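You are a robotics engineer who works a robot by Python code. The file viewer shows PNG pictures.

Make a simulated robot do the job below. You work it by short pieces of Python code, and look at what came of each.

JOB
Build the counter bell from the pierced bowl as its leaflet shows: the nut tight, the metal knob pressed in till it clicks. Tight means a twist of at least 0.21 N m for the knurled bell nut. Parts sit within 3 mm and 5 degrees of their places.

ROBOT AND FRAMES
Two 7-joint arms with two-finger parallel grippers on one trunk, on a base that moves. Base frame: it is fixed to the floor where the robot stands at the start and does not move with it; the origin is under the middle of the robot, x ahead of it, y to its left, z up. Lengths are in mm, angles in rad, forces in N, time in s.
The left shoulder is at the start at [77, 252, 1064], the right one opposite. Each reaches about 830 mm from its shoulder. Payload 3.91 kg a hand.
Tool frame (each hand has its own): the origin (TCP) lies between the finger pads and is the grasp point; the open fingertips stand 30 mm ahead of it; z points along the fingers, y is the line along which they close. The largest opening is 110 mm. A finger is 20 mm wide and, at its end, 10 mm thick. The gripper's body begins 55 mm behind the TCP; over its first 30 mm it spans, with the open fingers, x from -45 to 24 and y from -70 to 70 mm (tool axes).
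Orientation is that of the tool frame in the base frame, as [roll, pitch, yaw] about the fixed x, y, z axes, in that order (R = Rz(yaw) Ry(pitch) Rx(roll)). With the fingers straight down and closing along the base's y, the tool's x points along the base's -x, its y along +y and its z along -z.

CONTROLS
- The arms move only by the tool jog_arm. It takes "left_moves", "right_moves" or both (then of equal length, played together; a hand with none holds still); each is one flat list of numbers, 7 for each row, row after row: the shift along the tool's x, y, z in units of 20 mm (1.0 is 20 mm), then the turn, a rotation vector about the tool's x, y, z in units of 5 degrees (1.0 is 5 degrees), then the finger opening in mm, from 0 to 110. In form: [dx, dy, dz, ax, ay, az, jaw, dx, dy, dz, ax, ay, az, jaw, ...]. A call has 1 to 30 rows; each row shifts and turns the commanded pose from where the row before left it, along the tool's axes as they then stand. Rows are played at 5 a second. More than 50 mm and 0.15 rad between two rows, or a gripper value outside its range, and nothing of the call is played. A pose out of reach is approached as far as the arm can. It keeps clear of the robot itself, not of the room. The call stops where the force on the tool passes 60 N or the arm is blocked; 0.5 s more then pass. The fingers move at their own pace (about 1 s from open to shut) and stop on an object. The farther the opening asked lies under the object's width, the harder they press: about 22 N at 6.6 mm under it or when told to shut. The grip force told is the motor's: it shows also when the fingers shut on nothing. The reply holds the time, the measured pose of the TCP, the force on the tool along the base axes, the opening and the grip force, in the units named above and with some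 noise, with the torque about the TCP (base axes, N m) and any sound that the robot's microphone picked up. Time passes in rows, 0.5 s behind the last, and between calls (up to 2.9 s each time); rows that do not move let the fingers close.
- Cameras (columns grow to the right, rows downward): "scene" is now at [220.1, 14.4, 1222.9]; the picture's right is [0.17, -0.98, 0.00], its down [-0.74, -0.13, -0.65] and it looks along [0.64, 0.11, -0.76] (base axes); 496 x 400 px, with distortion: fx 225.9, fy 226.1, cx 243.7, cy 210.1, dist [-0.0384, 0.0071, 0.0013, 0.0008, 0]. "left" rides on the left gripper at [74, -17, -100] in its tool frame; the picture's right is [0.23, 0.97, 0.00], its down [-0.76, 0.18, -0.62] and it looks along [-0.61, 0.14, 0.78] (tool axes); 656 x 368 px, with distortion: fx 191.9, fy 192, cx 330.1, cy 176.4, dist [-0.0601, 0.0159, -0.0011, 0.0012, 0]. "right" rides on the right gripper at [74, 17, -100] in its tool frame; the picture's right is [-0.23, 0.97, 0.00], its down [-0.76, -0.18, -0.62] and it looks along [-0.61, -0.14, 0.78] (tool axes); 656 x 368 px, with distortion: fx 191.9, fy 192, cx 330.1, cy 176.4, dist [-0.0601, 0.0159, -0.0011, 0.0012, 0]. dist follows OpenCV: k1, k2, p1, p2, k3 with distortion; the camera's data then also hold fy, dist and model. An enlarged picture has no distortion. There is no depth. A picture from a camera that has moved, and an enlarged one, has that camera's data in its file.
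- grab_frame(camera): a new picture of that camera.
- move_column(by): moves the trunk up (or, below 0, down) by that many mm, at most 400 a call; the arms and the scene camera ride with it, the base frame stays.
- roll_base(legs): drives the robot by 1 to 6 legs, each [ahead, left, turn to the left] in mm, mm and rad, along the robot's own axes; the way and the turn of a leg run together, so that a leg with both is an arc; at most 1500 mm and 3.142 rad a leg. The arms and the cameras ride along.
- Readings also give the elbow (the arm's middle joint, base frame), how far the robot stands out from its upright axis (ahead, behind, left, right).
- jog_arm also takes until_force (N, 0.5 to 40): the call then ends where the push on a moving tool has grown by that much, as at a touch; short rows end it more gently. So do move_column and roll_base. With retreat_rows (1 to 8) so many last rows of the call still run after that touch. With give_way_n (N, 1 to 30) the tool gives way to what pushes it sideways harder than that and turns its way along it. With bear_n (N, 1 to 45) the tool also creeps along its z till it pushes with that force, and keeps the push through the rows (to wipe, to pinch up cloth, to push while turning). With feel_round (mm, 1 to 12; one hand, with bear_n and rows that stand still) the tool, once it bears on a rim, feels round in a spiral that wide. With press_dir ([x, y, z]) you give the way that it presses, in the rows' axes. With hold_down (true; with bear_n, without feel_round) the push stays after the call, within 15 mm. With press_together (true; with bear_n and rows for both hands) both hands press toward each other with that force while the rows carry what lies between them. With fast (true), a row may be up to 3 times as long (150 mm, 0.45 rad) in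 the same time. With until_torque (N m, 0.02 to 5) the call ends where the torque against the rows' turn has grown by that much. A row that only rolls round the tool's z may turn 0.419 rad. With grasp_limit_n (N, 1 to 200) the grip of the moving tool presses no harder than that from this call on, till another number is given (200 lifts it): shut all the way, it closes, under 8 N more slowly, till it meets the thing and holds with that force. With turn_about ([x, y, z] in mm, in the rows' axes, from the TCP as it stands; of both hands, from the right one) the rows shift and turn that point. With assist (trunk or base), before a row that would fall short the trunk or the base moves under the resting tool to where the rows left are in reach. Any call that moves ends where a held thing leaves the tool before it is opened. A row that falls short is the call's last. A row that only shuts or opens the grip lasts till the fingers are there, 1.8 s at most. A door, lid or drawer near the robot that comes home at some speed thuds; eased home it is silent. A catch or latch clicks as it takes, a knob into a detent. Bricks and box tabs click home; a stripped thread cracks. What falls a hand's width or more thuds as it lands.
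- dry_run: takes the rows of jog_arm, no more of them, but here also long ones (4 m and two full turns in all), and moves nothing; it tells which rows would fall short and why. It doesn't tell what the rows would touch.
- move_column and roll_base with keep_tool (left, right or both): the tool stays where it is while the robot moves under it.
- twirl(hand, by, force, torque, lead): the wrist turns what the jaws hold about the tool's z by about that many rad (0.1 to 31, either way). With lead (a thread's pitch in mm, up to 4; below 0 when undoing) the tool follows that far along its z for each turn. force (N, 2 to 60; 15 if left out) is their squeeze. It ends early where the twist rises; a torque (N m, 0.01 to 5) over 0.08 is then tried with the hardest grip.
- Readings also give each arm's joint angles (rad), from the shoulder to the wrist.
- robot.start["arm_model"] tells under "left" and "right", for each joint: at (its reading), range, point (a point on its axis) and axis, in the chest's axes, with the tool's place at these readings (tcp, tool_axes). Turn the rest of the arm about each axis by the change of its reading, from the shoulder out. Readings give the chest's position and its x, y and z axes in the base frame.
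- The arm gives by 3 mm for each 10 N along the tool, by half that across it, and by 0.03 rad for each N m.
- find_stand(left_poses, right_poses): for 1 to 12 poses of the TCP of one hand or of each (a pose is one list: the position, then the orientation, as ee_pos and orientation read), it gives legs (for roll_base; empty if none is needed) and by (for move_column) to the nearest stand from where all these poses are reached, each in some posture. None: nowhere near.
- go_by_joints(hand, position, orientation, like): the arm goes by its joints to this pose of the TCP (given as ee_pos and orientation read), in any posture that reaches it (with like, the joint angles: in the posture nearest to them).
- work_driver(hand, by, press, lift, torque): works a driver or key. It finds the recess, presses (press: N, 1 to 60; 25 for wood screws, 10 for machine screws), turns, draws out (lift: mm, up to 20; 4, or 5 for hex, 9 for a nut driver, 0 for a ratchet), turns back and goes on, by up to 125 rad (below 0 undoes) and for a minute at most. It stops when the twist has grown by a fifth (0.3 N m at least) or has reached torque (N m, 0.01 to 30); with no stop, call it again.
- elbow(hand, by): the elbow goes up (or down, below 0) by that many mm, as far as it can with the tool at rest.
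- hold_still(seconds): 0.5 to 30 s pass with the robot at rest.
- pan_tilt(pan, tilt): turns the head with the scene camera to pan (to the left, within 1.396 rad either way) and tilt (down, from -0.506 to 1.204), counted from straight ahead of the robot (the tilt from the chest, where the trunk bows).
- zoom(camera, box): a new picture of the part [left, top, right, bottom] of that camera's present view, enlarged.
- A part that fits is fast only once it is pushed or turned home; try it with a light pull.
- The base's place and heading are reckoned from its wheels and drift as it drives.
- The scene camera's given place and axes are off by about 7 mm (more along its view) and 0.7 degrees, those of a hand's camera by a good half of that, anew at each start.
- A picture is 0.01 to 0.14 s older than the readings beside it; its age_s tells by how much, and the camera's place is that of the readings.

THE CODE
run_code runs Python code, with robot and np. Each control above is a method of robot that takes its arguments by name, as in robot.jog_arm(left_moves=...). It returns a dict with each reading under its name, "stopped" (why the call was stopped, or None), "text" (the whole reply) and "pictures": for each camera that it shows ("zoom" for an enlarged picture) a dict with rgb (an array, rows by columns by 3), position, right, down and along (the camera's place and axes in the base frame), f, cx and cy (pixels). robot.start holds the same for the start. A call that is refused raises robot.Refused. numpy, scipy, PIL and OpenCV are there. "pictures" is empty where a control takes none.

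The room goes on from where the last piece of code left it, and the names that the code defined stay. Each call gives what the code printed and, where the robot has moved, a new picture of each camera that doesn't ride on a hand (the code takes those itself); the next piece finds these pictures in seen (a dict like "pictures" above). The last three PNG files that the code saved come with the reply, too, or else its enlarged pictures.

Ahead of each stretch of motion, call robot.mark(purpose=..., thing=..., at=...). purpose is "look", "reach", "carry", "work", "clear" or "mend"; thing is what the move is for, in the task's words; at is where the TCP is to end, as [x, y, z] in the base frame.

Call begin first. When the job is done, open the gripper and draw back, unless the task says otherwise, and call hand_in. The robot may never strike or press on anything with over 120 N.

Request:
begin()

```text
The code runs in /workdir/runs/start0.
time_s: 0.0
left_ee_pos: [438.2, 224.1, 1142.1]
left_orientation: [-3.141, 0.0, -3.14]
left_wrist_force: [0.8, -0.2, 0.0]
left_torque: [-0.01, 0.02, 0.01]
left_grip_width: 109.9
left_grasp_force: 0.1
left_joint angles: [2.608, 0.768, -1.356, 1.77, -1.086, 2.011, -1.99]
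left_elbow: [302.6, 463.7, 1190.6]
right_ee_pos: [421.5, -92.7, 1132.9]
right_orientation: [3.14, 0.0, 3.139]
right_wrist_force: [0.9, 1.1, 0.5]
right_torque: [0.01, -0.04, -0.01]
right_grip_width: 110.2
right_grasp_force: 0.1
right_joint angles: [2.477, 0.417, -1.183, 1.731, -1.134, 2.011, -1.662]
right_elbow: [369.8, -359.5, 1183.3]
trunk travel left (down, up): [-327.0, 187.0]
robot x, y, heading: [1.6, -1.1, -0.001]
stands out: [489.0, 311.0, 535.0, 433.0]
chest position: [60.7, -0.8, 1074.6]
chest axes: [[0.8468, 0.0, -0.532], [0.0, 1.0, 0.0], [0.532, 0.0, 0.8468]]
head pan, tilt: [0.175, 0.857]
at 0 s; pictures: scene
```

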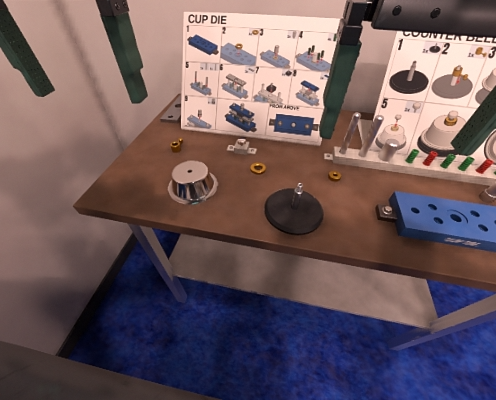

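```python
print(robot.start.keys())
for k,v in robot.start.items():
    if k not in ('pictures','text'): print(k,v)
p=robot.start['pictures']['scene']; print({k:v for k,v in p.items() if k!='rgb'})
from PIL import Image
def sv(p,name,s=1):
    im=Image.fromarray(np.asarray(p['rgb']).astype('uint8'))
    if s!=1: im=im.resize((int(im.width*s),int(im.height*s)),Image.LANCZOS)
    im.save(name)
r=robot.zoom(camera='scene',box=[366,20,496,170]); print(r['text']); sv(r['pictures']['zoom'],'a.png'); print(r['pictures']['zoom']['rgb'].shape)
r=robot.zoom(camera='scene',box=[150,110,360,250]); sv(r['pictures']['zoom'],'b.png')
r=robot.grab_frame(camera='right'); sv(r['pictures']['right'],'c.png',1.5)
```

```text
dict_keys(['stopped', 'text', 'time_s', 'left_ee_pos', 'left_orientation', 'left_wrist_force', 'left_torque', 'left_grip_width', 'left_grasp_force', 'left_joint angles', 'left_elbow', 'right_ee_pos', 'right_orientation', 'right_wrist_force', 'right_torque', 'right_grip_width', 'right_grasp_force', 'right_joint angles', 'right_elbow', 'trunk travel left (down, up)', 'robot x, y, heading', 'stands out', 'chest position', 'chest axes', 'head pan, tilt', 'pictures', 'arm_model'])
stopped None
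time_s 0.0
left_ee_pos [438.2, 224.1, 1142.1]
left_orientation [-3.141, 0.0, -3.14]
left_wrist_force [0.8, -0.2, 0.0]
left_torque [-0.01, 0.02, 0.01]
left_grip_width 109.9
left_grasp_force 0.1
left_joint angles [2.608, 0.768, -1.356, 1.77, -1.086, 2.011, -1.99]
left_elbow [302.6, 463.7, 1190.6]
right_ee_pos [421.5, -92.7, 1132.9]
right_orientation [3.14, 0.0, 3.139]
right_wrist_force [0.9, 1.1, 0.5]
right_torque [0.01, -0.04, -0.01]
right_grip_width 110.2
right_grasp_force 0.1
right_joint angles [2.477, 0.417, -1.183, 1.731, -1.134, 2.011, -1.662]
right_elbow [369.8, -359.5, 1183.3]
trunk travel left (down, up) [-327.0, 187.0]
robot x, y, heading [1.6, -1.1, -0.001]
stands out [489.0, 311.0, 535.0, 433.0]
chest position [60.7, -0.8, 1074.6]
chest axes [[0.8468, 0.0, -0.532], [0.0, 1.0, 0.0], [0.532, 0.0, 0.8468]]
head pan, tilt [0.175, 0.857]
arm_model {'left': {'at': [2.60752, 0.76794, -1.3556, 1.76907, -1.08594, 2.00992, -1.99002], 'range': [[-1.15192, 2.96706], [-0.40143, 2.56563], [-2.56563, 2.56563], [0.03491, 2.51327], [-2.86234, 2.86234], [-2.00713, 2.00713], [-3.00197, 3.00197]], 'point': [[20.0, 182.0, 0.0], [20.0, 252.0, 0.0], [56.6, 321.3, 61.8], [146.7, 462.1, 226.9], [167.0, 397.2, 303.9], [185.0, 224.6, 420.3], [214.3, 224.6, 373.8]], 'axis': [[0.0, -1.0, 0.0], [-0.8607, 0.0, 0.5091], [-0.3662, -0.6946, -0.6192], [0.9164, -0.1536, -0.3697], [-0.0864, 0.8259, -0.5572], [0.773, 0.4084, 0.4855], [-0.5321, 0.0007, 0.8467]], 'slides': [False, False, False, False, False, False, False], 'tcp': [286.1, 224.5, 259.5], 'tool_axes': [[-0.8467, -0.0014, -0.5321], [-0.0008, 1.0, -0.0014], [0.5321, -0.0007, -0.8467]]}, 'right': {'at': [2.47715, 0.41713, -1.18386, 1.73206, -1.13394, 2.00992, -1.66173], 'range': [[-1.15192, 2.96706], [-0.40143, 2.56563], [-2.56563, 2.56563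], [0.03491, 2.51327], [-2.86234, 2.86234], [-2.00713, 2.00713], [-3.00197, 3.00197]], 'point': [[20.0, -182.0, 0.0], [20.0, -252.0, 0.0], [76.3, -292.5, 71.9], [205.7, -361.4, 255.4], [206.7, -280.8, 319.1], [174.3, -92.7, 403.8], [203.5, -92.6, 357.3]], 'axis': [[0.0, -1.0, 0.0], [0.7872, 0.0, -0.6167], [0.5638, -0.4052, 0.7197], [-0.8233, -0.3451, 0.4507], [-0.1555, 0.9007, 0.4056], [-0.843, 0.0931, -0.5298], [0.5322, 0.0011, -0.8466]], 'slides': [False, False, False, False, False, False, False], 'tcp': [275.4, -92.5, 243.0], 'tool_axes': [[-0.8466, 0.0023, -0.5322], [0.0014, 1.0, 0.0021], [0.5322, 0.0011, -0.8466]]}}
{'position': array([ 220.1,   14.4, 1222.9]), 'right': array([ 0.1736, -0.9848,  0.    ]), 'down': array([-0.7449, -0.1313, -0.6542]), 'along': array([ 0.6442,  0.1136, -0.7563]), 'f': 225.9, 'cx': 243.7, 'cy': 210.1, 'fy': 226.1, 'dist': array([-0.0384,  0.0071,  0.0013,  0.0008,  0.    ]), 'model': 'radial', 'age_s': 0.027}
2.46 times; it has an f, cx and cy of its own
(394, 496, 3)
at 0 s; pictures: a.png, b.png, c.png
```

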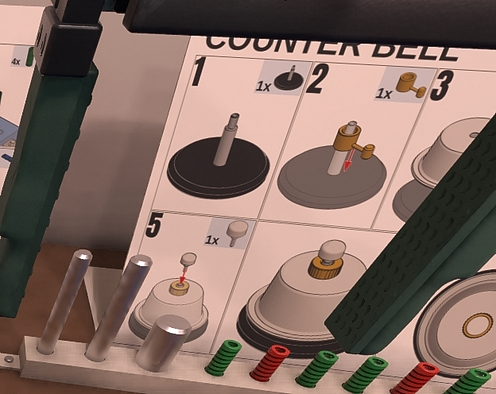

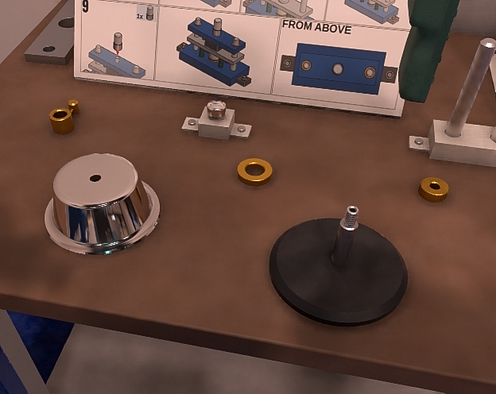

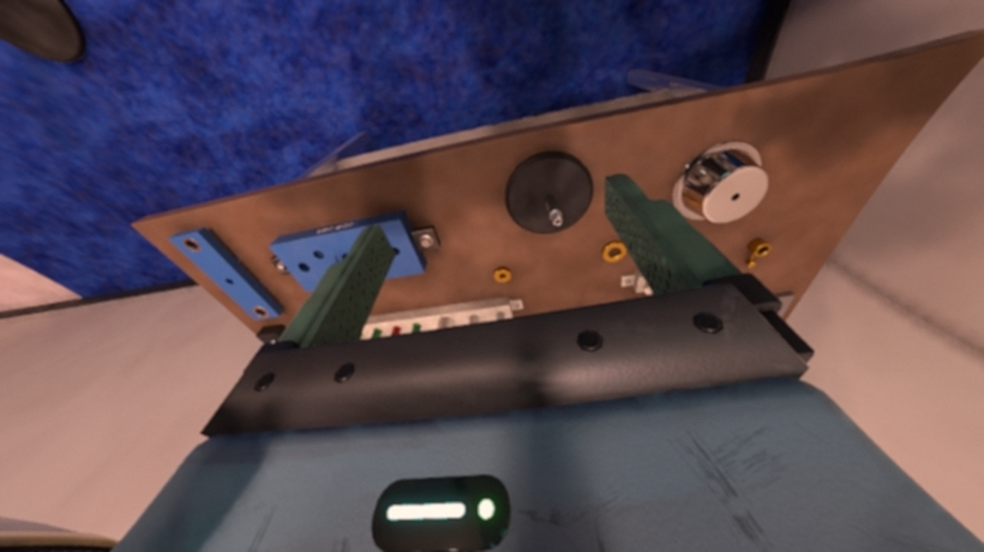

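```python
r=robot.grab_frame(camera='left'); sv(r['pictures']['left'],'c.png',1.5)
L0=r['pictures']['left']; S0=robot.start['pictures']['scene']
R0=robot.grab_frame(camera='right')['pictures']['right']
Z0={}
for n,b in dict(clap=[160,130,200,162],knob=[222,130,262,162],ring=[238,153,278,185],nut=[315,160,355,192],post=[262,175,332,238],bowl=[160,153,226,208]).items():
    Z0[n]=robot.zoom(camera='scene',box=b)['pictures']['zoom']
    print(n,{k:v for k,v in Z0[n].items() if k!='rgb'},Z0[n]['rgb'].shape)
def mont(ps,name,cols=3):
    ims=[Image.fromarray(np.asarray(p['rgb']).astype('uint8')) for p in ps]
    w=max(i.width for i in ims);h=max(i.height for i in ims)
    M=Image.new('RGB',(w*min(cols,len(ims)),h*((len(ims)+cols-1)//cols)))
    for k,i in enumerate(ims): M.paste(i,(w*(k%cols),h*(k//cols)))
    M.save(name); print('tile',w,h)
mont(list(Z0.values()),'a.png')
robot.mark(purpose='look',thing='counter bell leaflet',at=[421.5,-92.7,1132.9])
r=robot.pan_tilt(pan=-0.45,tilt=0.6); print(r['text'])
```

```text
clap {'position': array([ 220.1,   14.4, 1222.9]), 'right': array([ 0.1736, -0.9848,  0.    ]), 'down': array([-0.7449, -0.1313, -0.6542]), 'along': array([ 0.6442,  0.1136, -0.7563]), 'f': 2722.4, 'cx': 1022.7, 'cy': 976.2, 'age_s': 0.027} (394, 496, 3)
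knob {'position': array([ 220.1,   14.4, 1222.9]), 'right': array([ 0.1736, -0.9848,  0.    ]), 'down': array([-0.7449, -0.1313, -0.6542]), 'along': array([ 0.6442,  0.1136, -0.7563]), 'f': 2752.9, 'cx': 268.9, 'cy': 981.6, 'age_s': 0.027} (394, 496, 3)
ring {'position': array([ 220.1,   14.4, 1222.9]), 'right': array([ 0.1736, -0.9848,  0.    ]), 'down': array([-0.7449, -0.1313, -0.6542]), 'along': array([ 0.6442,  0.1136, -0.7563]), 'f': 2768.4, 'cx': 71.8, 'cy': 701.8, 'age_s': 0.027} (394, 496, 3)
nut {'position': array([ 220.1,   14.4, 1222.9]), 'right': array([ 0.1736, -0.9848,  0.    ]), 'down': array([-0.7449, -0.1313, -0.6542]), 'along': array([ 0.6442,  0.1136, -0.7563]), 'f': 2741.4, 'cx': -868.9, 'cy': 615.0, 'age_s': 0.027} (394, 496, 3)
post {'position': array([ 220.1,   14.4, 1222.9]), 'right': array([ 0.1736, -0.9848,  0.    ]), 'down': array([-0.7449, -0.1313, -0.6542]), 'along': array([ 0.6442,  0.1136, -0.7563]), 'f': 1406.0, 'cx': -85.5, 'cy': 219.8, 'age_s': 0.027} (394, 496, 3)
bowl {'position': array([ 220.1,   14.4, 1222.9]), 'right': array([ 0.1736, -0.9848,  0.    ]), 'down': array([-0.7449, -0.1313, -0.6542]), 'along': array([ 0.6442,  0.1136, -0.7563]), 'f': 1603.3, 'cx': 610.3, 'cy': 408.9, 'age_s': 0.027} (394, 496, 3)
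tile 496 394
time_s: 1.4
left_ee_pos: [438.2, 224.1, 1142.1]
left_orientation: [-3.141, 0.0, -3.14]
left_wrist_force: [-0.8, 0.0, 0.1]
left_torque: [0.01, -0.02, 0.01]
left_grip_width: 109.9
left_grasp_force: 0.1
left_joint angles: [2.608, 0.768, -1.356, 1.77, -1.086, 2.011, -1.99]
left_elbow: [302.6, 463.7, 1190.6]
right_ee_pos: [421.5, -92.6, 1132.9]
right_orientation: [3.14, 0.0, 3.139]
right_wrist_force: [0.0, -0.1, 0.3]
right_torque: [0.02, 0.02, 0.02]
right_grip_width: 110.2
right_grasp_force: 0.0
right_joint angles: [2.477, 0.417, -1.183, 1.731, -1.134, 2.011, -1.662]
right_elbow: [369.8, -359.5, 1183.3]
trunk travel left (down, up): [-327.0, 187.0]
robot x, y, heading: [1.6, -1.1, -0.001]
stands out: [489.0, 311.0, 535.0, 433.0]
chest position: [60.7, -0.8, 1074.6]
chest axes: [[0.8468, 0.0, -0.532], [0.0, 1.0, 0.0], [0.532, 0.0, 0.8468]]
head pan, tilt: [-0.452, 0.602]
at 1 s; pictures: scene, c.png, a.png
```

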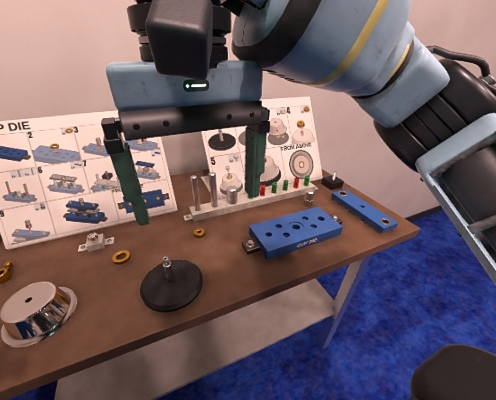

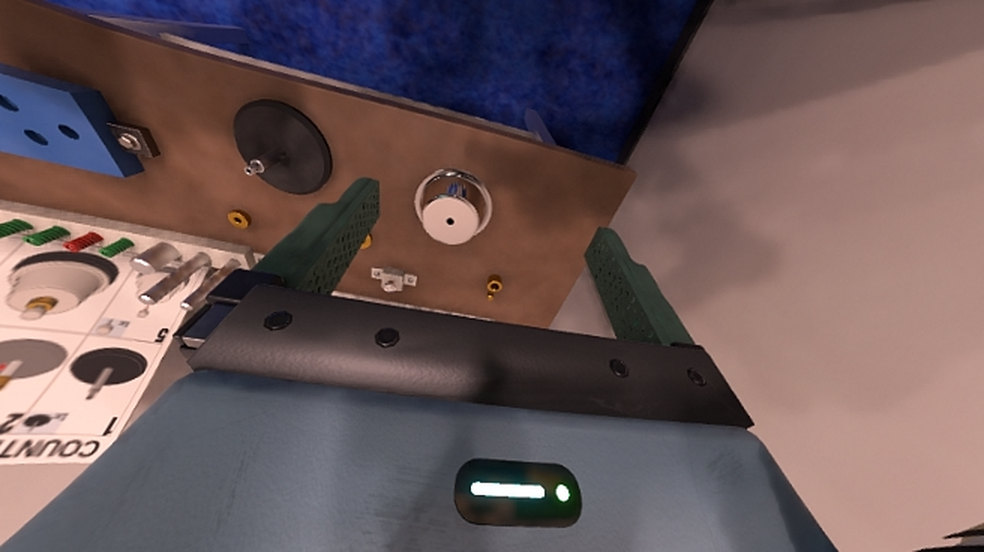

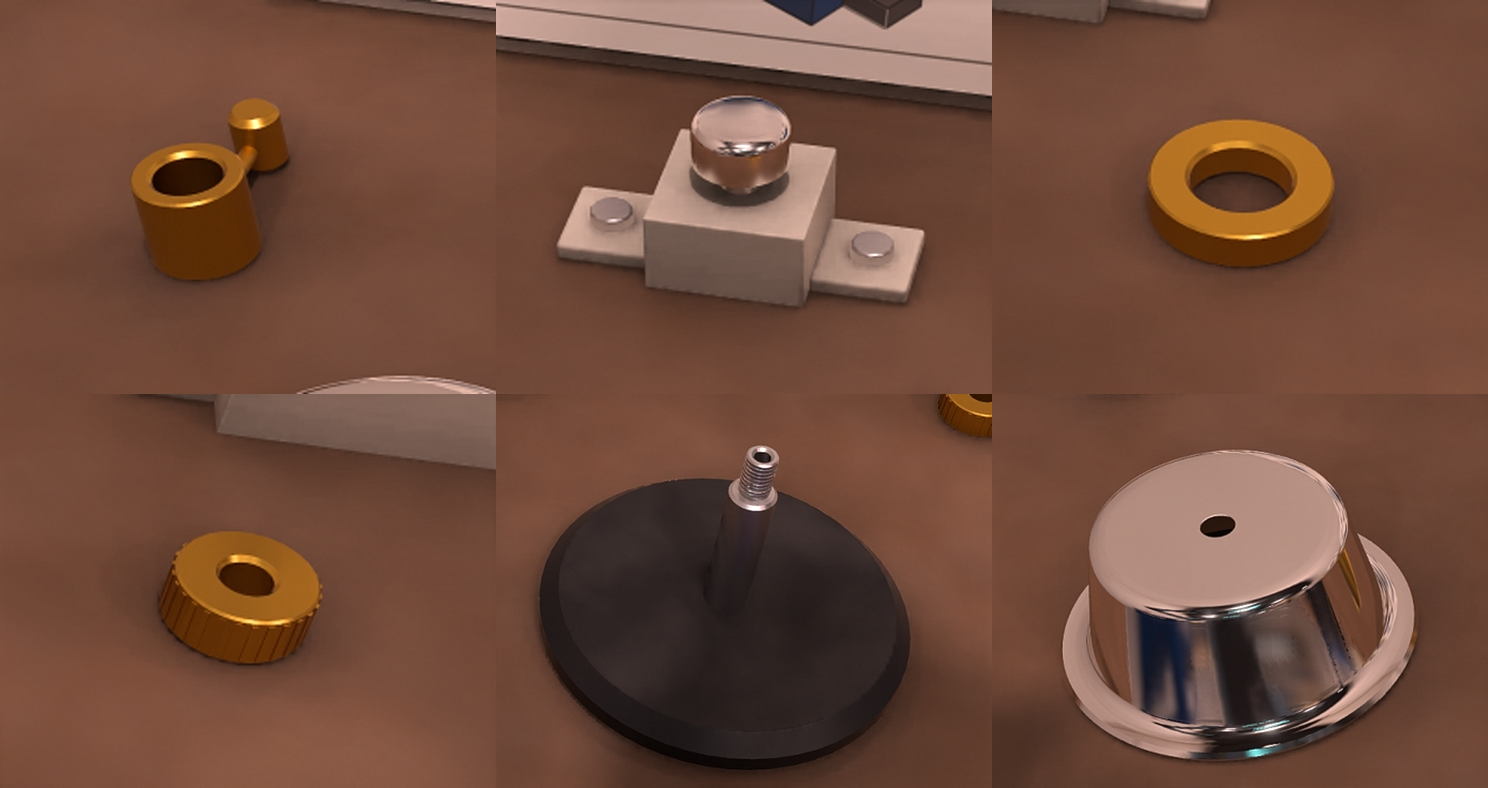

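```python
S1=seen['scene']
zs=[robot.zoom(camera='scene',box=b)['pictures']['zoom'] for b in ([200,95,325,195],[260,95,322,145],[265,138,325,186],[200,120,260,168])]
mont(zs,'a.png',2)
zs=[robot.zoom(camera='left',box=b)['pictures']['zoom'] for b in ([0,160,140,240],[0,225,140,315])]
for z in zs: z['rgb']=z['rgb'][::-1,::-1]
mont(zs,'b.png',2)
Z1={}
for n,b in dict(knob=[74,222,120,260],ring=[102,240,142,272],nut=[180,217,220,249],post=[135,250,210,315],bowl=[0,275,84,352],far=[310,160,410,240]).items():
    Z1[n]=robot.zoom(camera='scene',box=b)['pictures']['zoom']
mont(list(Z1.values()),'c.png')
```

```text
tile 496 394
tile 656 373
tile 496 394
at 1 s; pictures: a.png, b.png, c.png
```

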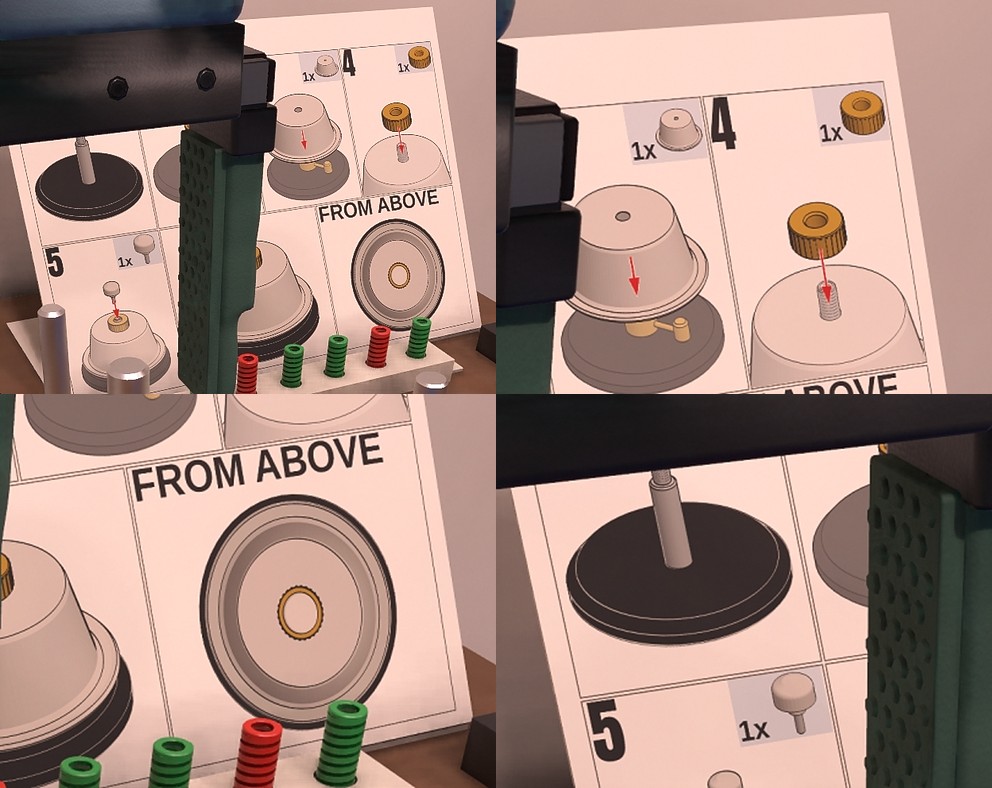

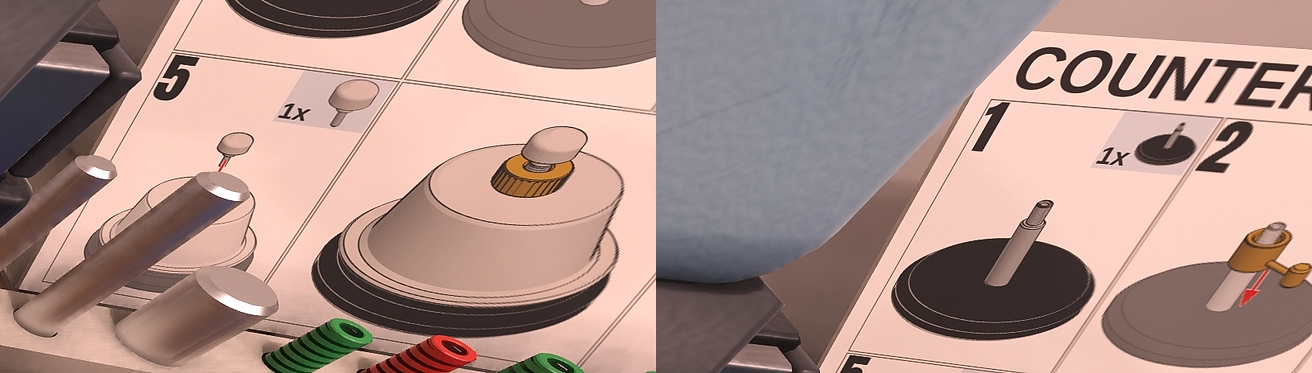

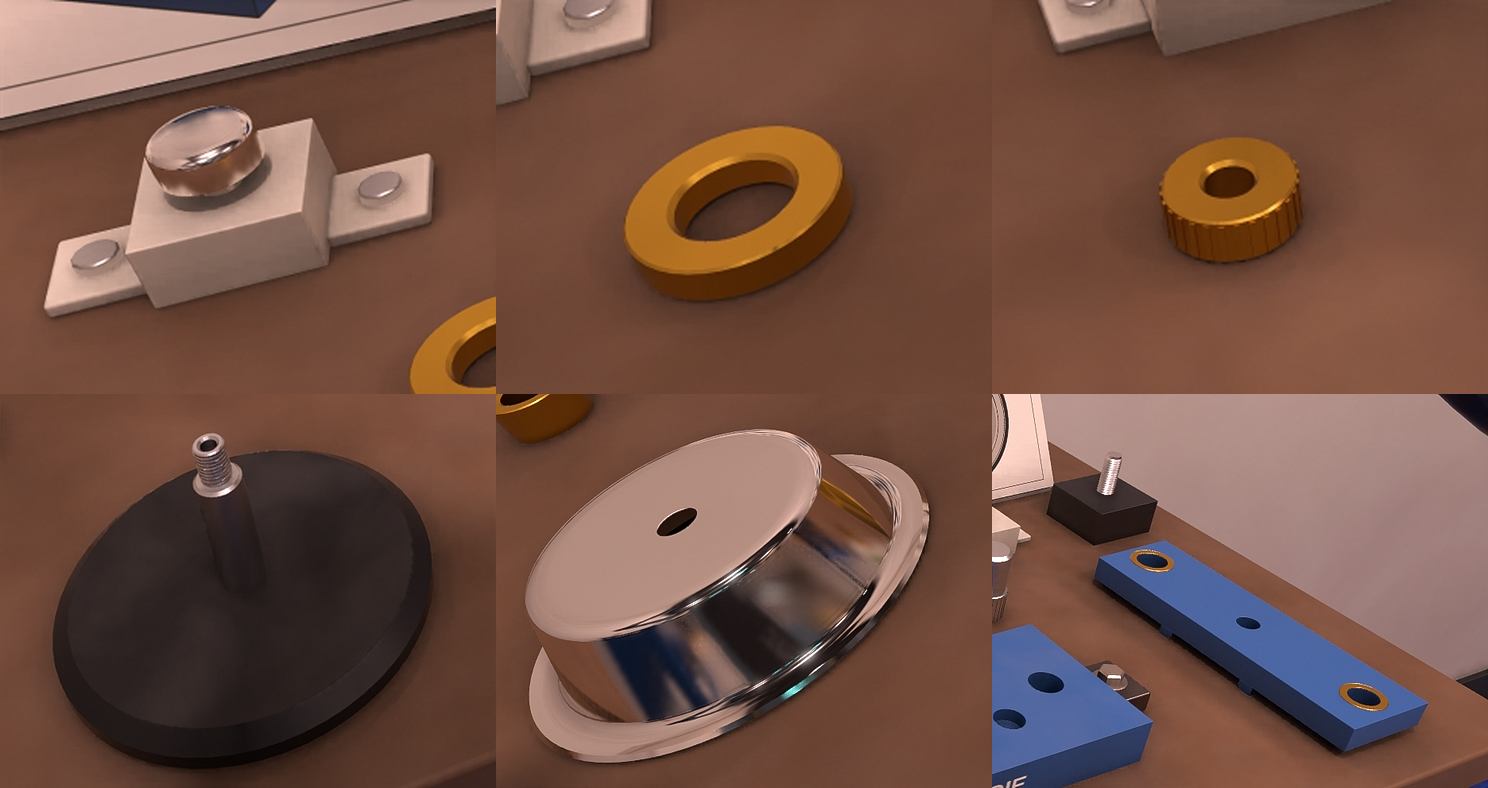

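```python
def Z(cam,u,v,w):
    h=w*(368/656 if cam!='scene' else 400/496)
    return robot.zoom(camera=cam,box=[int(u-w/2),int(v-h/2),int(u+w/2),int(v+h/2)])['pictures']['zoom']
ZL={n:Z('left',*a) for n,a in dict(clap=(329,192,60),knob=(262,186,60),nut=(159,146,60),post=(185,98,130),bowl=(302,138,110),post2=(172,110,60)).items()}
mont(list(ZL.values()),'a.png',2)
ZR={n:Z('right',*a) for n,a in dict(clap=(506,168,60),ring=(409,168,60),nut=(335,183,60),post=(366,129,120),bowl=(481,121,120),post2=(370,143,60)).items()}
mont(list(ZR.values()),'b.png',2)
```

```text
tile 656 373
tile 656 373
at 1 s; pictures: a.png, b.png
```

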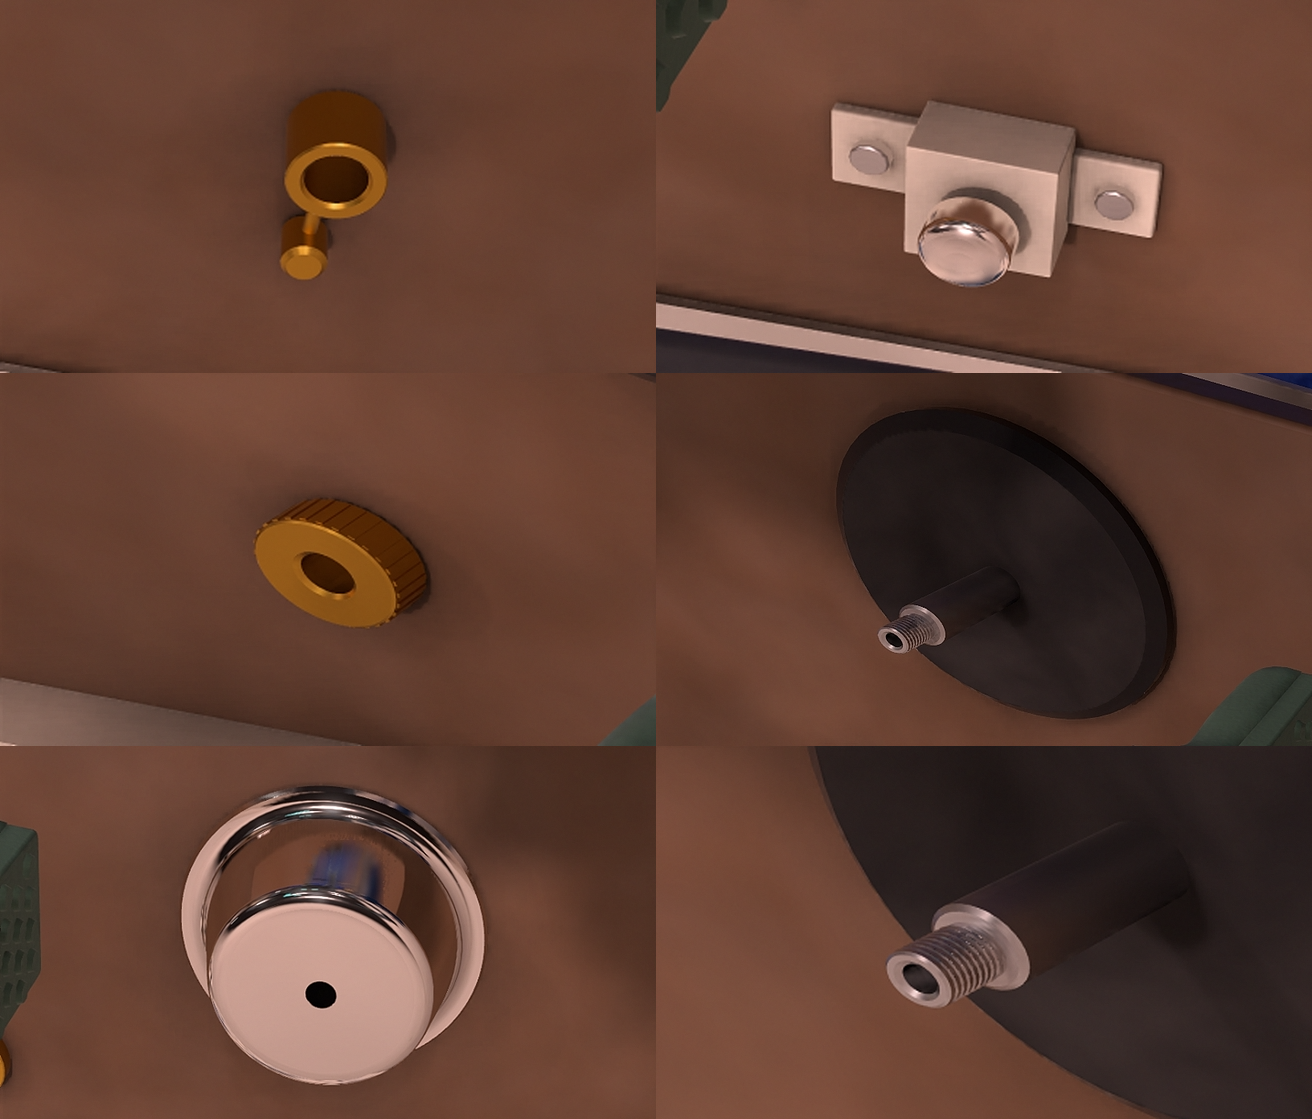

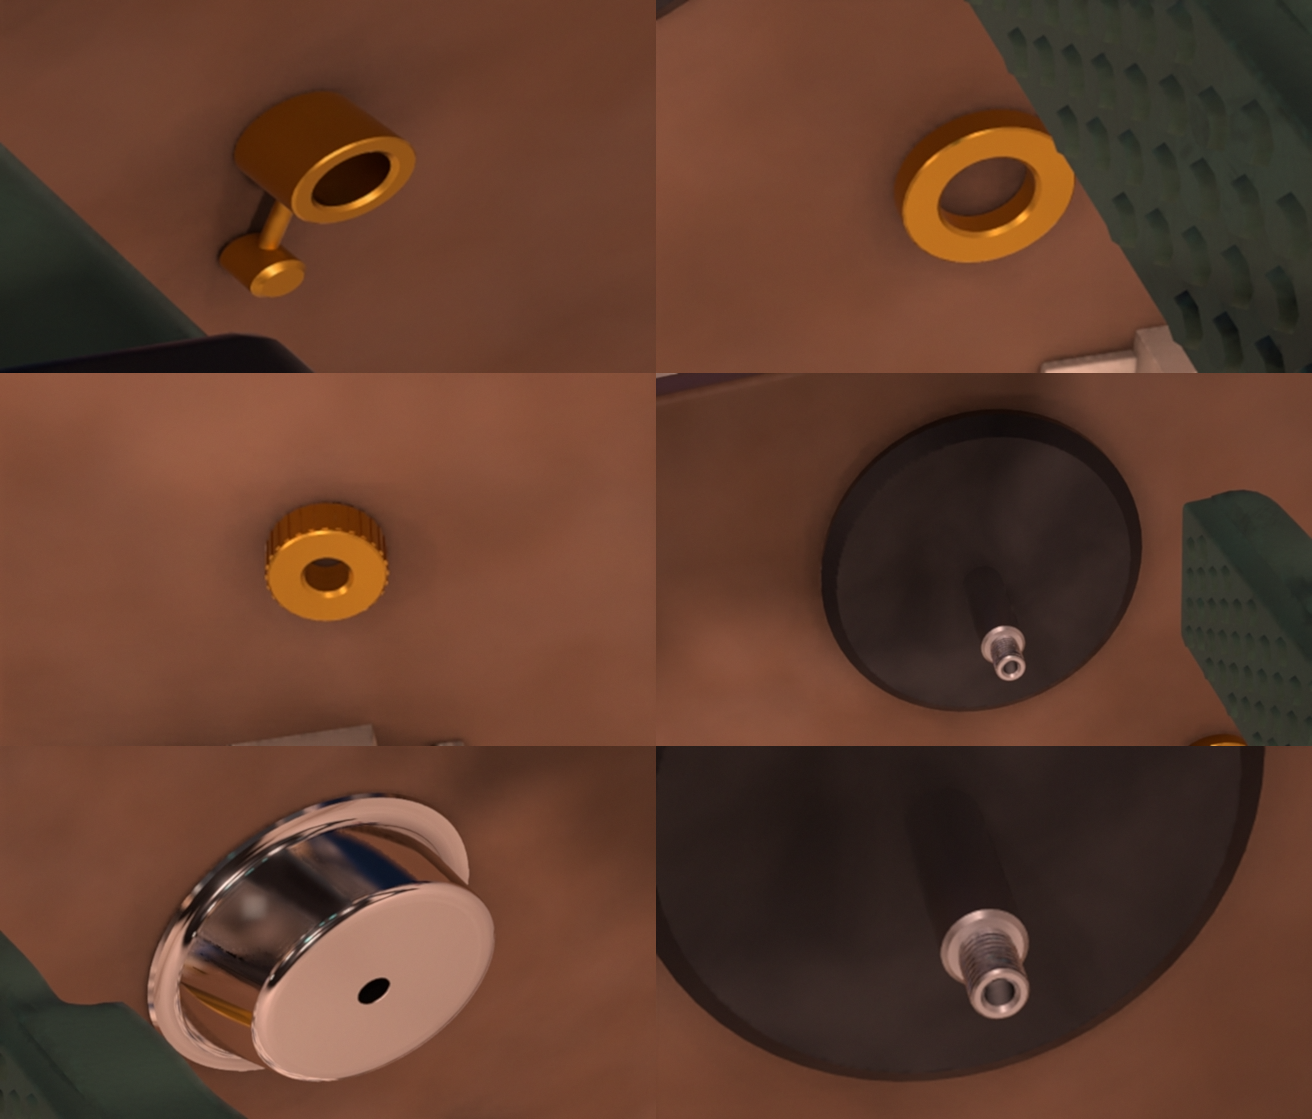

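```python
from scipy.spatial.transform import Rotation as Rot
from scipy.optimize import least_squares
import cv2
np.set_printoptions(precision=2,suppress=True,linewidth=160)
def ray(p,u,v):
    d=np.array(p['along'])+np.array(p['right'])*(u-p['cx'])/p['f']+np.array(p['down'])*(v-p['cy'])/p['f']
    return np.array(p['position'],float),d/np.linalg.norm(d)
def proj(p,X):
    d=np.asarray(X,float)-p['position']; z=d@p['along']
    x=d@p['right']/z;y=d@p['down']/z
    if 'dist' in p:
        k1,k2,p1,p2,k3=p['dist'];r2=x*x+y*y;s=1+k1*r2+k2*r2*r2
        x,y=x*s+2*p1*x*y+p2*(r2+2*x*x),y*s+p1*(r2+2*y*y)+2*p2*x*y
    return np.stack([p['cx']+p['f']*x,p['cy']+p['f']*y],-1)
def tri(obs):
    A=np.zeros((3,3));b=np.zeros(3);rs=[ray(*o) for o in obs]
    for o,d in rs:
        M=np.eye(3)-np.outer(d,d);A+=M;b+=M@o
    X=np.linalg.solve(A,b)
    return X,[np.linalg.norm(np.cross(X-o,d)).round(1) for o,d in rs]
def onz(p,u,v,z):
    o,d=ray(p,u,v);return o+d*(z-o[2])/d[2]
OBS=dict(
 clap=[('S',Z0['clap'],188,176),('L',ZL['clap'],336,179.5),('R',ZR['clap'],353,180)],
 ham=[('S',Z0['clap'],255,111),('L',ZL['clap'],303,265),('R',ZR['clap'],280,279)],
 knob=[('S',Z0['knob'],741-496,123),('S',Z1['knob'],200,135),('L',ZL['knob'],965-656,256)],
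 scr1=[('S',Z0['knob'],611-496,210),('S',Z1['knob'],95,254),('L',ZL['knob'],1114-656,205)],
 scr2=[('S',Z0['knob'],873-496,244),('S',Z1['knob'],379,185),('L',ZL['knob'],868-656,159)],
 ring=[('S',Z0['ring'],1241-992,177),('S',Z1['ring'],734-496,197),('R',ZR['ring'],988-656,195)],
 nut=[('S',Z0['nut'],248,576-394),('S',Z1['nut'],1229-992,179),('L',ZL['nut'],326,573-373),('R',ZR['nut'],327,576-373)],
 post=[('S',Z0['post'],762.5-496,457-394),('S',Z1['post'],208,444-394),('L',ZL['post2'],918-656,979-746),('R',ZR['post2'],999-656,993-746)],
 sh=[('S',Z0['post'],753-496,494-394),('S',Z1['post'],217.5,479-394),('L',ZL['post2'],981-656,948-746),('R',ZR['post2'],984.5-656,950-746)],
 bowl=[('S',Z0['bowl'],1217.5-992,526-394),('S',Z1['bowl'],677-496,521-394),('L',ZL['bowl'],320.5,994.5-746),('R',ZR['bowl'],374,991-746)])
for n,o in OBS.items(): print(n,*tri([x[1:] for x in o]))
# bundle with camera-mount errors
def corr(p,c):
    q=dict(p);B=np.stack([p['right'],p['down'],p['along']],1)
    q['position']=p['position']+B@c[:3];B=B@Rot.from_rotvec(c[3:]).as_matrix()
    q['right'],q['down'],q['along']=B.T;return q
def bundle(OBS,extra=None):
    names=list(OBS)
    x0=np.r_[np.zeros(18),np.concatenate([tri([x[1:] for x in OBS[n]])[0] for n in names])]
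    def f(x):
        C=dict(S=x[:6],L=x[6:12],R=x[12:18]);r=[]
        r+=list(x[:6]/[4,4,6,.007,.007,.007]);r+=list(x[6:12]/[2.3,2.3,3.5,.004,.004,.004]);r+=list(x[12:18]/[2.3,2.3,3.5,.004,.004,.004])
        P={n:x[18+3*i:21+3*i] for i,n in enumerate(names)}
        for n in names:
            for c,p,u,v in OBS[n]:
                o,d=ray(corr(p,C[c]),u,v); r+=list(np.cross(P[n]-o,d)/(0.4 if c=='S' else 0.25))
        if extra: r+=list(extra(C,P))
        return np.array(r)
    s=least_squares(f,x0,x_scale='jac');x=s.x
    sd=np.sqrt(np.diag(np.linalg.inv(s.jac.T@s.jac)))
    C=dict(S=x[:6],L=x[6:12],R=x[12:18]);P={n:x[18+3*i:21+3*i] for i,n in enumerate(names)}
    print('cost',s.cost)
    for c in C: print(c,C[c][:3],np.degrees(C[c][3:]))
    for i,n in enumerate(names): print(n,P[n],sd[18+3*i:21+3*i],tri([(corr(p,C[c]),u,v) for c,p,u,v in OBS[n]])[1])
    return C,P
C,P=bundle(OBS)
```

```text
clap [697.62 281.46 882.2 ] [np.float64(7.2), np.float64(3.7), np.float64(5.5)]
ham [733.1  281.06 876.15] [np.float64(7.5), np.float64(3.8), np.float64(5.7)]
knob [729.5  108.27 900.43] [np.float64(1.4), np.float64(6.3), np.float64(6.5)]
scr1 [727.56 136.99 877.24] [np.float64(1.3), np.float64(6.4), np.float64(6.5)]
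scr2 [726.49  79.02 876.43] [np.float64(1.1), np.float64(6.1), np.float64(6.1)]
ring [653.07  50.2  878.8 ] [np.float64(5.2), np.float64(5.2), np.float64(7.7)]
nut [ 663.46 -131.63  873.86] [np.float64(3.7), np.float64(6.4), np.float64(3.6), np.float64(7.0)]
post [539.49 -38.67 938.8 ] [np.float64(4.0), np.float64(5.8), np.float64(2.7), np.float64(6.8)]
sh [539.72 -38.66 923.48] [np.float64(4.0), np.float64(5.6), np.float64(2.7), np.float64(6.6)]
bowl [571.92 190.51 910.33] [np.float64(4.3), np.float64(6.7), np.float64(4.5), np.float64(7.1)]
cost 8.92489916269461
S [ 5.85  2.02 -1.92] [-0.59 -0.1  -0.54]
L [ 0.38 -0.2  -0.28] [-0.21 -0.19  0.21]
R [ 1.98  0.29 -0.  ] [-0.07  0.19  0.01]
clap [699.12 282.39 878.39] [5.01 2.97 4.66] [np.float64(0.1), np.float64(0.1), np.float64(0.2)]
ham [734.53 281.96 872.46] [5.4  3.03 4.75] [np.float64(0.2), np.float64(0.2), np.float64(0.2)]
knob [734.09 107.07 889.46] [5.12 1.83 4.31] [np.float64(0.1), np.float64(0.2), np.float64(0.2)]
scr1 [732.99 136.45 864.91] [5.18 1.97 4.56] [np.float64(0.0), np.float64(0.0), np.float64(0.1)]
scr2 [731.1   77.09 865.06] [5.12 1.73 4.5 ] [np.float64(0.2), np.float64(0.2), np.float64(0.1)]
ring [658.81  51.36 866.  ] [4.58 1.58 4.56] [np.float64(0.2), np.float64(0.1), np.float64(0.1)]
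nut [ 664.08 -134.2   868.45] [4.72 2.07 4.49] [np.float64(0.2), np.float64(0.1), np.float64(0.1), np.float64(0.1)]
post [539.37 -40.77 933.83] [3.3  1.37 3.72] [np.float64(0.1), np.float64(0.2), np.float64(0.0), np.float64(0.2)]
sh [539.66 -40.77 918.35] [3.32 1.38 3.84] [np.float64(0.2), np.float64(0.2), np.float64(0.2), np.float64(0.2)]
bowl [572.95 191.83 902.96] [3.56 1.99 4.11] [np.float64(0.2), np.float64(0.1), np.float64(0.1), np.float64(0.0)]
at 1 s; pictures: none, as the robot has not moved
```

```python
def circ(c,r,n=72,ax=None):
    t=np.linspace(0,2*np.pi,n+1);return np.asarray(c,float)+r*np.stack([np.cos(t),np.sin(t),0*t],1)
def ov(p,circs,s=1):
    im=np.asarray(p['rgb']).astype('uint8').copy()
    for c,r in circs:
        for uv in proj(p,circ(c,r,48)):
            u,v=int(round(uv[0])),int(round(uv[1]))
            if 0<=u<im.shape[1]-1 and 0<=v<im.shape[0]-1: im[v:v+1,u:u+1]=(0,255,0); im[v,u+1]=(0,255,0)
    return {'rgb':im}
def at(n,z): return [P[n][0],P[n][1],z]
def hz(p,u,v,c,r,near=True):
    # height at which the ray meets a vertical cylinder
    o,d=ray(p,u,v);a=d[:2]@d[:2];b=2*d[:2]@(o[:2]-c[:2]);cc=(o[:2]-c[:2])@(o[:2]-c[:2])-r*r
    t=(-b+(-1 if near else 1)*np.sqrt(max(b*b-4*a*cc,0)))/(2*a);return (o+t*d)[2]
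def rad(p,u,v,c): return np.linalg.norm(onz(p,u,v,c[2])[:2]-c[:2])
s=lambda n:corr(Z0[n],C['S'])
print('clap R',rad(s('clap'),132,181,P['clap']),rad(s('clap'),245,172,P['clap']),'bore',rad(s('clap'),152,180,P['clap']),'bot',hz(s('clap'),205,279,P['clap'],11.5))
print('nut R',rad(s('nut'),175,570-394,P['nut']),rad(s('nut'),322,590-394,P['nut']),'bore',rad(s('nut'),222,575-394,P['nut']),'bot',hz(s('nut'),240,662-394,P['nut'],14))
print('knob R',rad(s('knob'),691-496,130,P['knob']),rad(s('knob'),791-496,130,P['knob']),'bot',hz(s('knob'),740-496,187,P['knob'],11))
print('post R',rad(s('post'),746-496,457-394,P['post']),'sh R',rad(s('post'),729-496,493-394,P['sh']))
zt=857.5
mont([ov(s('clap'),[(P['clap'],12),(at('clap',zt),12),(at('clap',P['clap'][2]-1),7.5),(at('ham',zt),6)]),
 ov(s('knob'),[(at('knob',887),11),(at('knob',878),11)]),
 ov(s('nut'),[(P['nut'],14),(at('nut',zt),14),(P['nut'],5)]),
 ov(s('post'),[(P['post'],4.5),(P['sh'],7),(at('post',zt),57),(at('post',zt+10),7),(at('post',zt+10),52)]),
 ov(s('bowl'),[(P['bowl'],5),(P['bowl'],35),(at('bowl',zt),53),(at('bowl',zt+3),45)]),
 ov(corr(ZL['bowl'],C['L']),[(P['bowl'],5),(P['bowl'],35),(at('bowl',zt),53),(at('bowl',zt+3),45)])],'a.png',2)
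```

```text
clap R 12.108895535328564 12.328225462995631 bore 7.807831374746589 bot 859.3645957602189
nut R 14.101475637264365 13.900565264939383 bore 5.102790902528068 bot 858.6465038394733
knob R 11.021407617638328 10.989125327092633 bot 881.0844674934576
post R 5.0070325705437275 sh R 7.3278360500338655
tile 656 394
at 1 s; pictures: a.png
```

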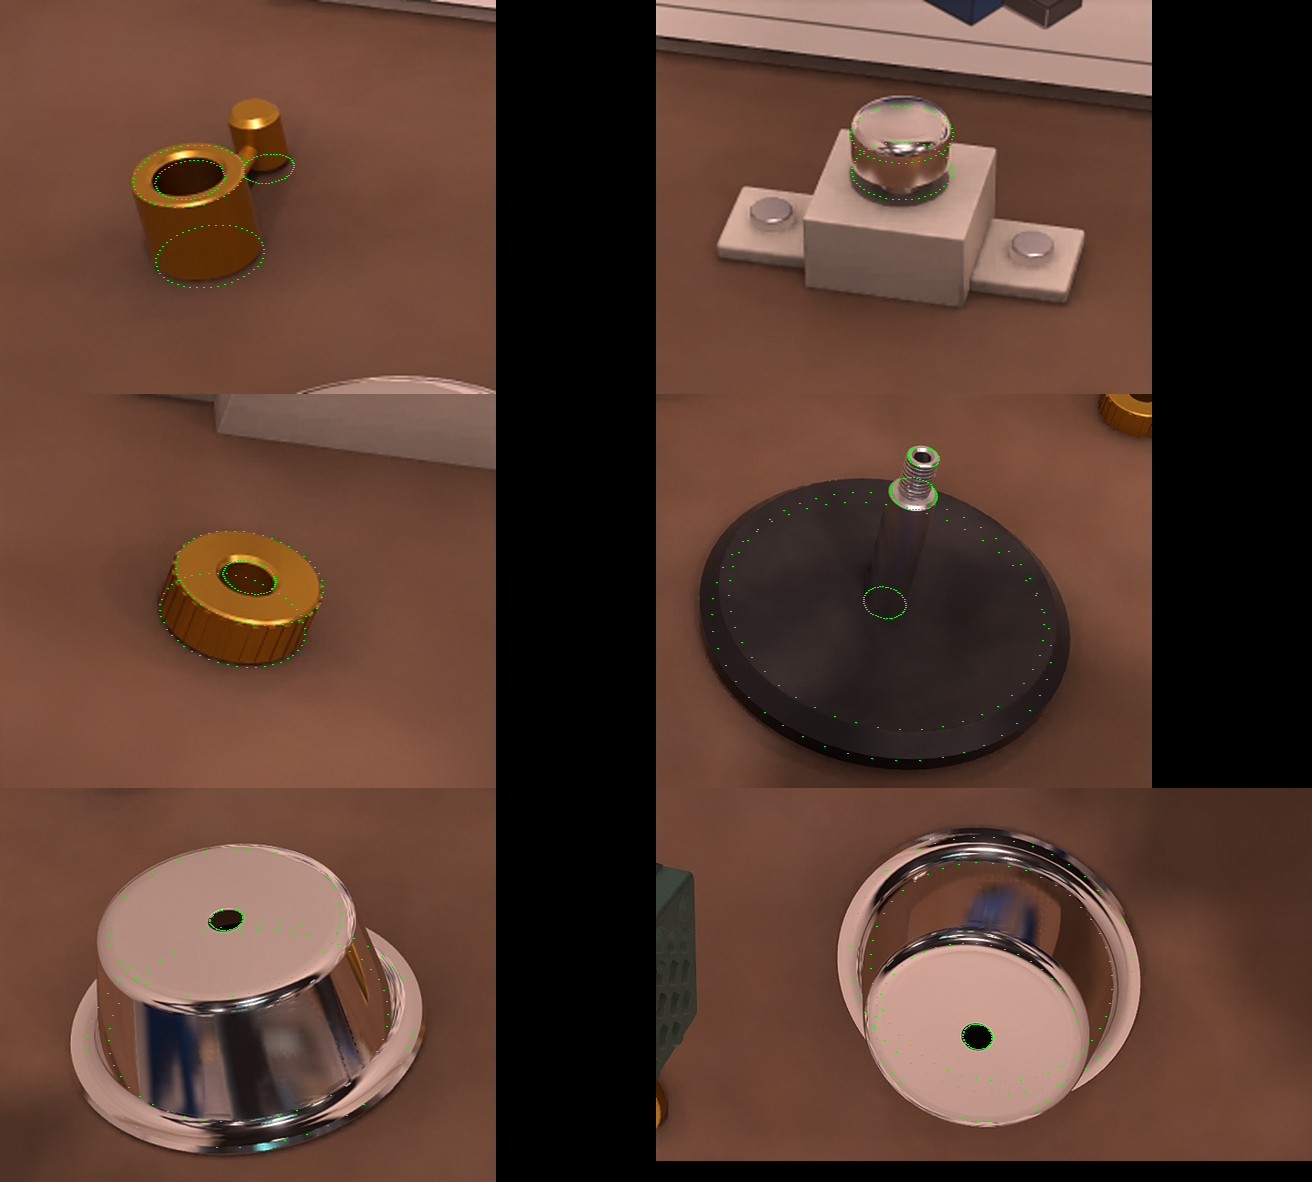

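```python
def und(p,u,v):
    K=np.array([[p['f'],0,p['cx']],[0,p.get('fy',p['f']),p['cy']],[0,0,1]])
    x,y=cv2.undistortPoints(np.array([[[u,v]]],float),K,np.array(p['dist']))[0,0]
    return p['cx']+p['f']*x,p['cy']+p['f']*y
s0=corr(S0,C['S']);s1=corr(S1,C['S'])
for n,uv in dict(edgeL=(75,207),edgeM=(300,249),edgeR=(495,279),leafL=(181,139),leafR=(320,148),rackL=(333,165),blue=(401,238),clampL=(376,218)).items(): print(n,onz(s0,*und(s0,*uv),859))
print('leaf top L',ray(s0,*und(s0,184,12)))
o,d=ray(s0,*und(s0,184,12));yl=onz(s0,*und(s0,181,139),859)[1];print(o+d*(yl-o[1])/d[1])
print('leg',onz(s0,*und(s0,182,302),0),onz(s0,*und(s0,393,350),0),'wheel',onz(s1,*und(s1,440,350),150),onz(s1,*und(s1,440,350),250))
D=[np.pi,0,np.pi]
lp=[[699,282,893]+D,[699,282,1000]+D,[573,192,905]+D,[734,107,910]+D,[734,107,1000]+D,[539,-41,1010]+D,[539,-41,905]+D]
rp=[[664,-134,890]+D,[664,-134,990]+D,[539,-41,990]+D,[539,-41,950]+D,[539,-41,950,np.pi,0,np.pi-1],[539,-41,950,np.pi,0,-np.pi+1],[560,-300,1000]+D]
print(robot.find_stand(left_poses=lp,right_poses=rp))
```

```text
edgeL [462.94 424.91 859.  ]
edgeM [448.67 -56.96 859.  ]
edgeR [ 449.53 -395.87  859.  ]
leafL [754.24 290.71 859.  ]
leafR [ 784.58 -105.19  859.  ]
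rackL [ 714.21 -135.51  859.  ]
blue [ 509.22 -251.62  859.  ]
clampL [ 552.21 -212.06  859.  ]
leaf top L (array([ 218.37,    8.16, 1223.03]), array([ 0.92,  0.37, -0.13]))
[ 917.85  290.71 1124.27]
leg [550.12 396.64   0.  ] [ 515.8  -663.19   -0.  ] wheel [  236.79 -1060.72   150.  ] [ 235.13 -968.03  250.  ]
{'stopped': None, 'text': 'legs: [[150.0, -75.0, 0.0]]\nby: 0.0', 'legs': [[150.0, -75.0, 0.0]], 'by': 0.0, 'pictures': {}}
at 1 s; pictures: scene
```

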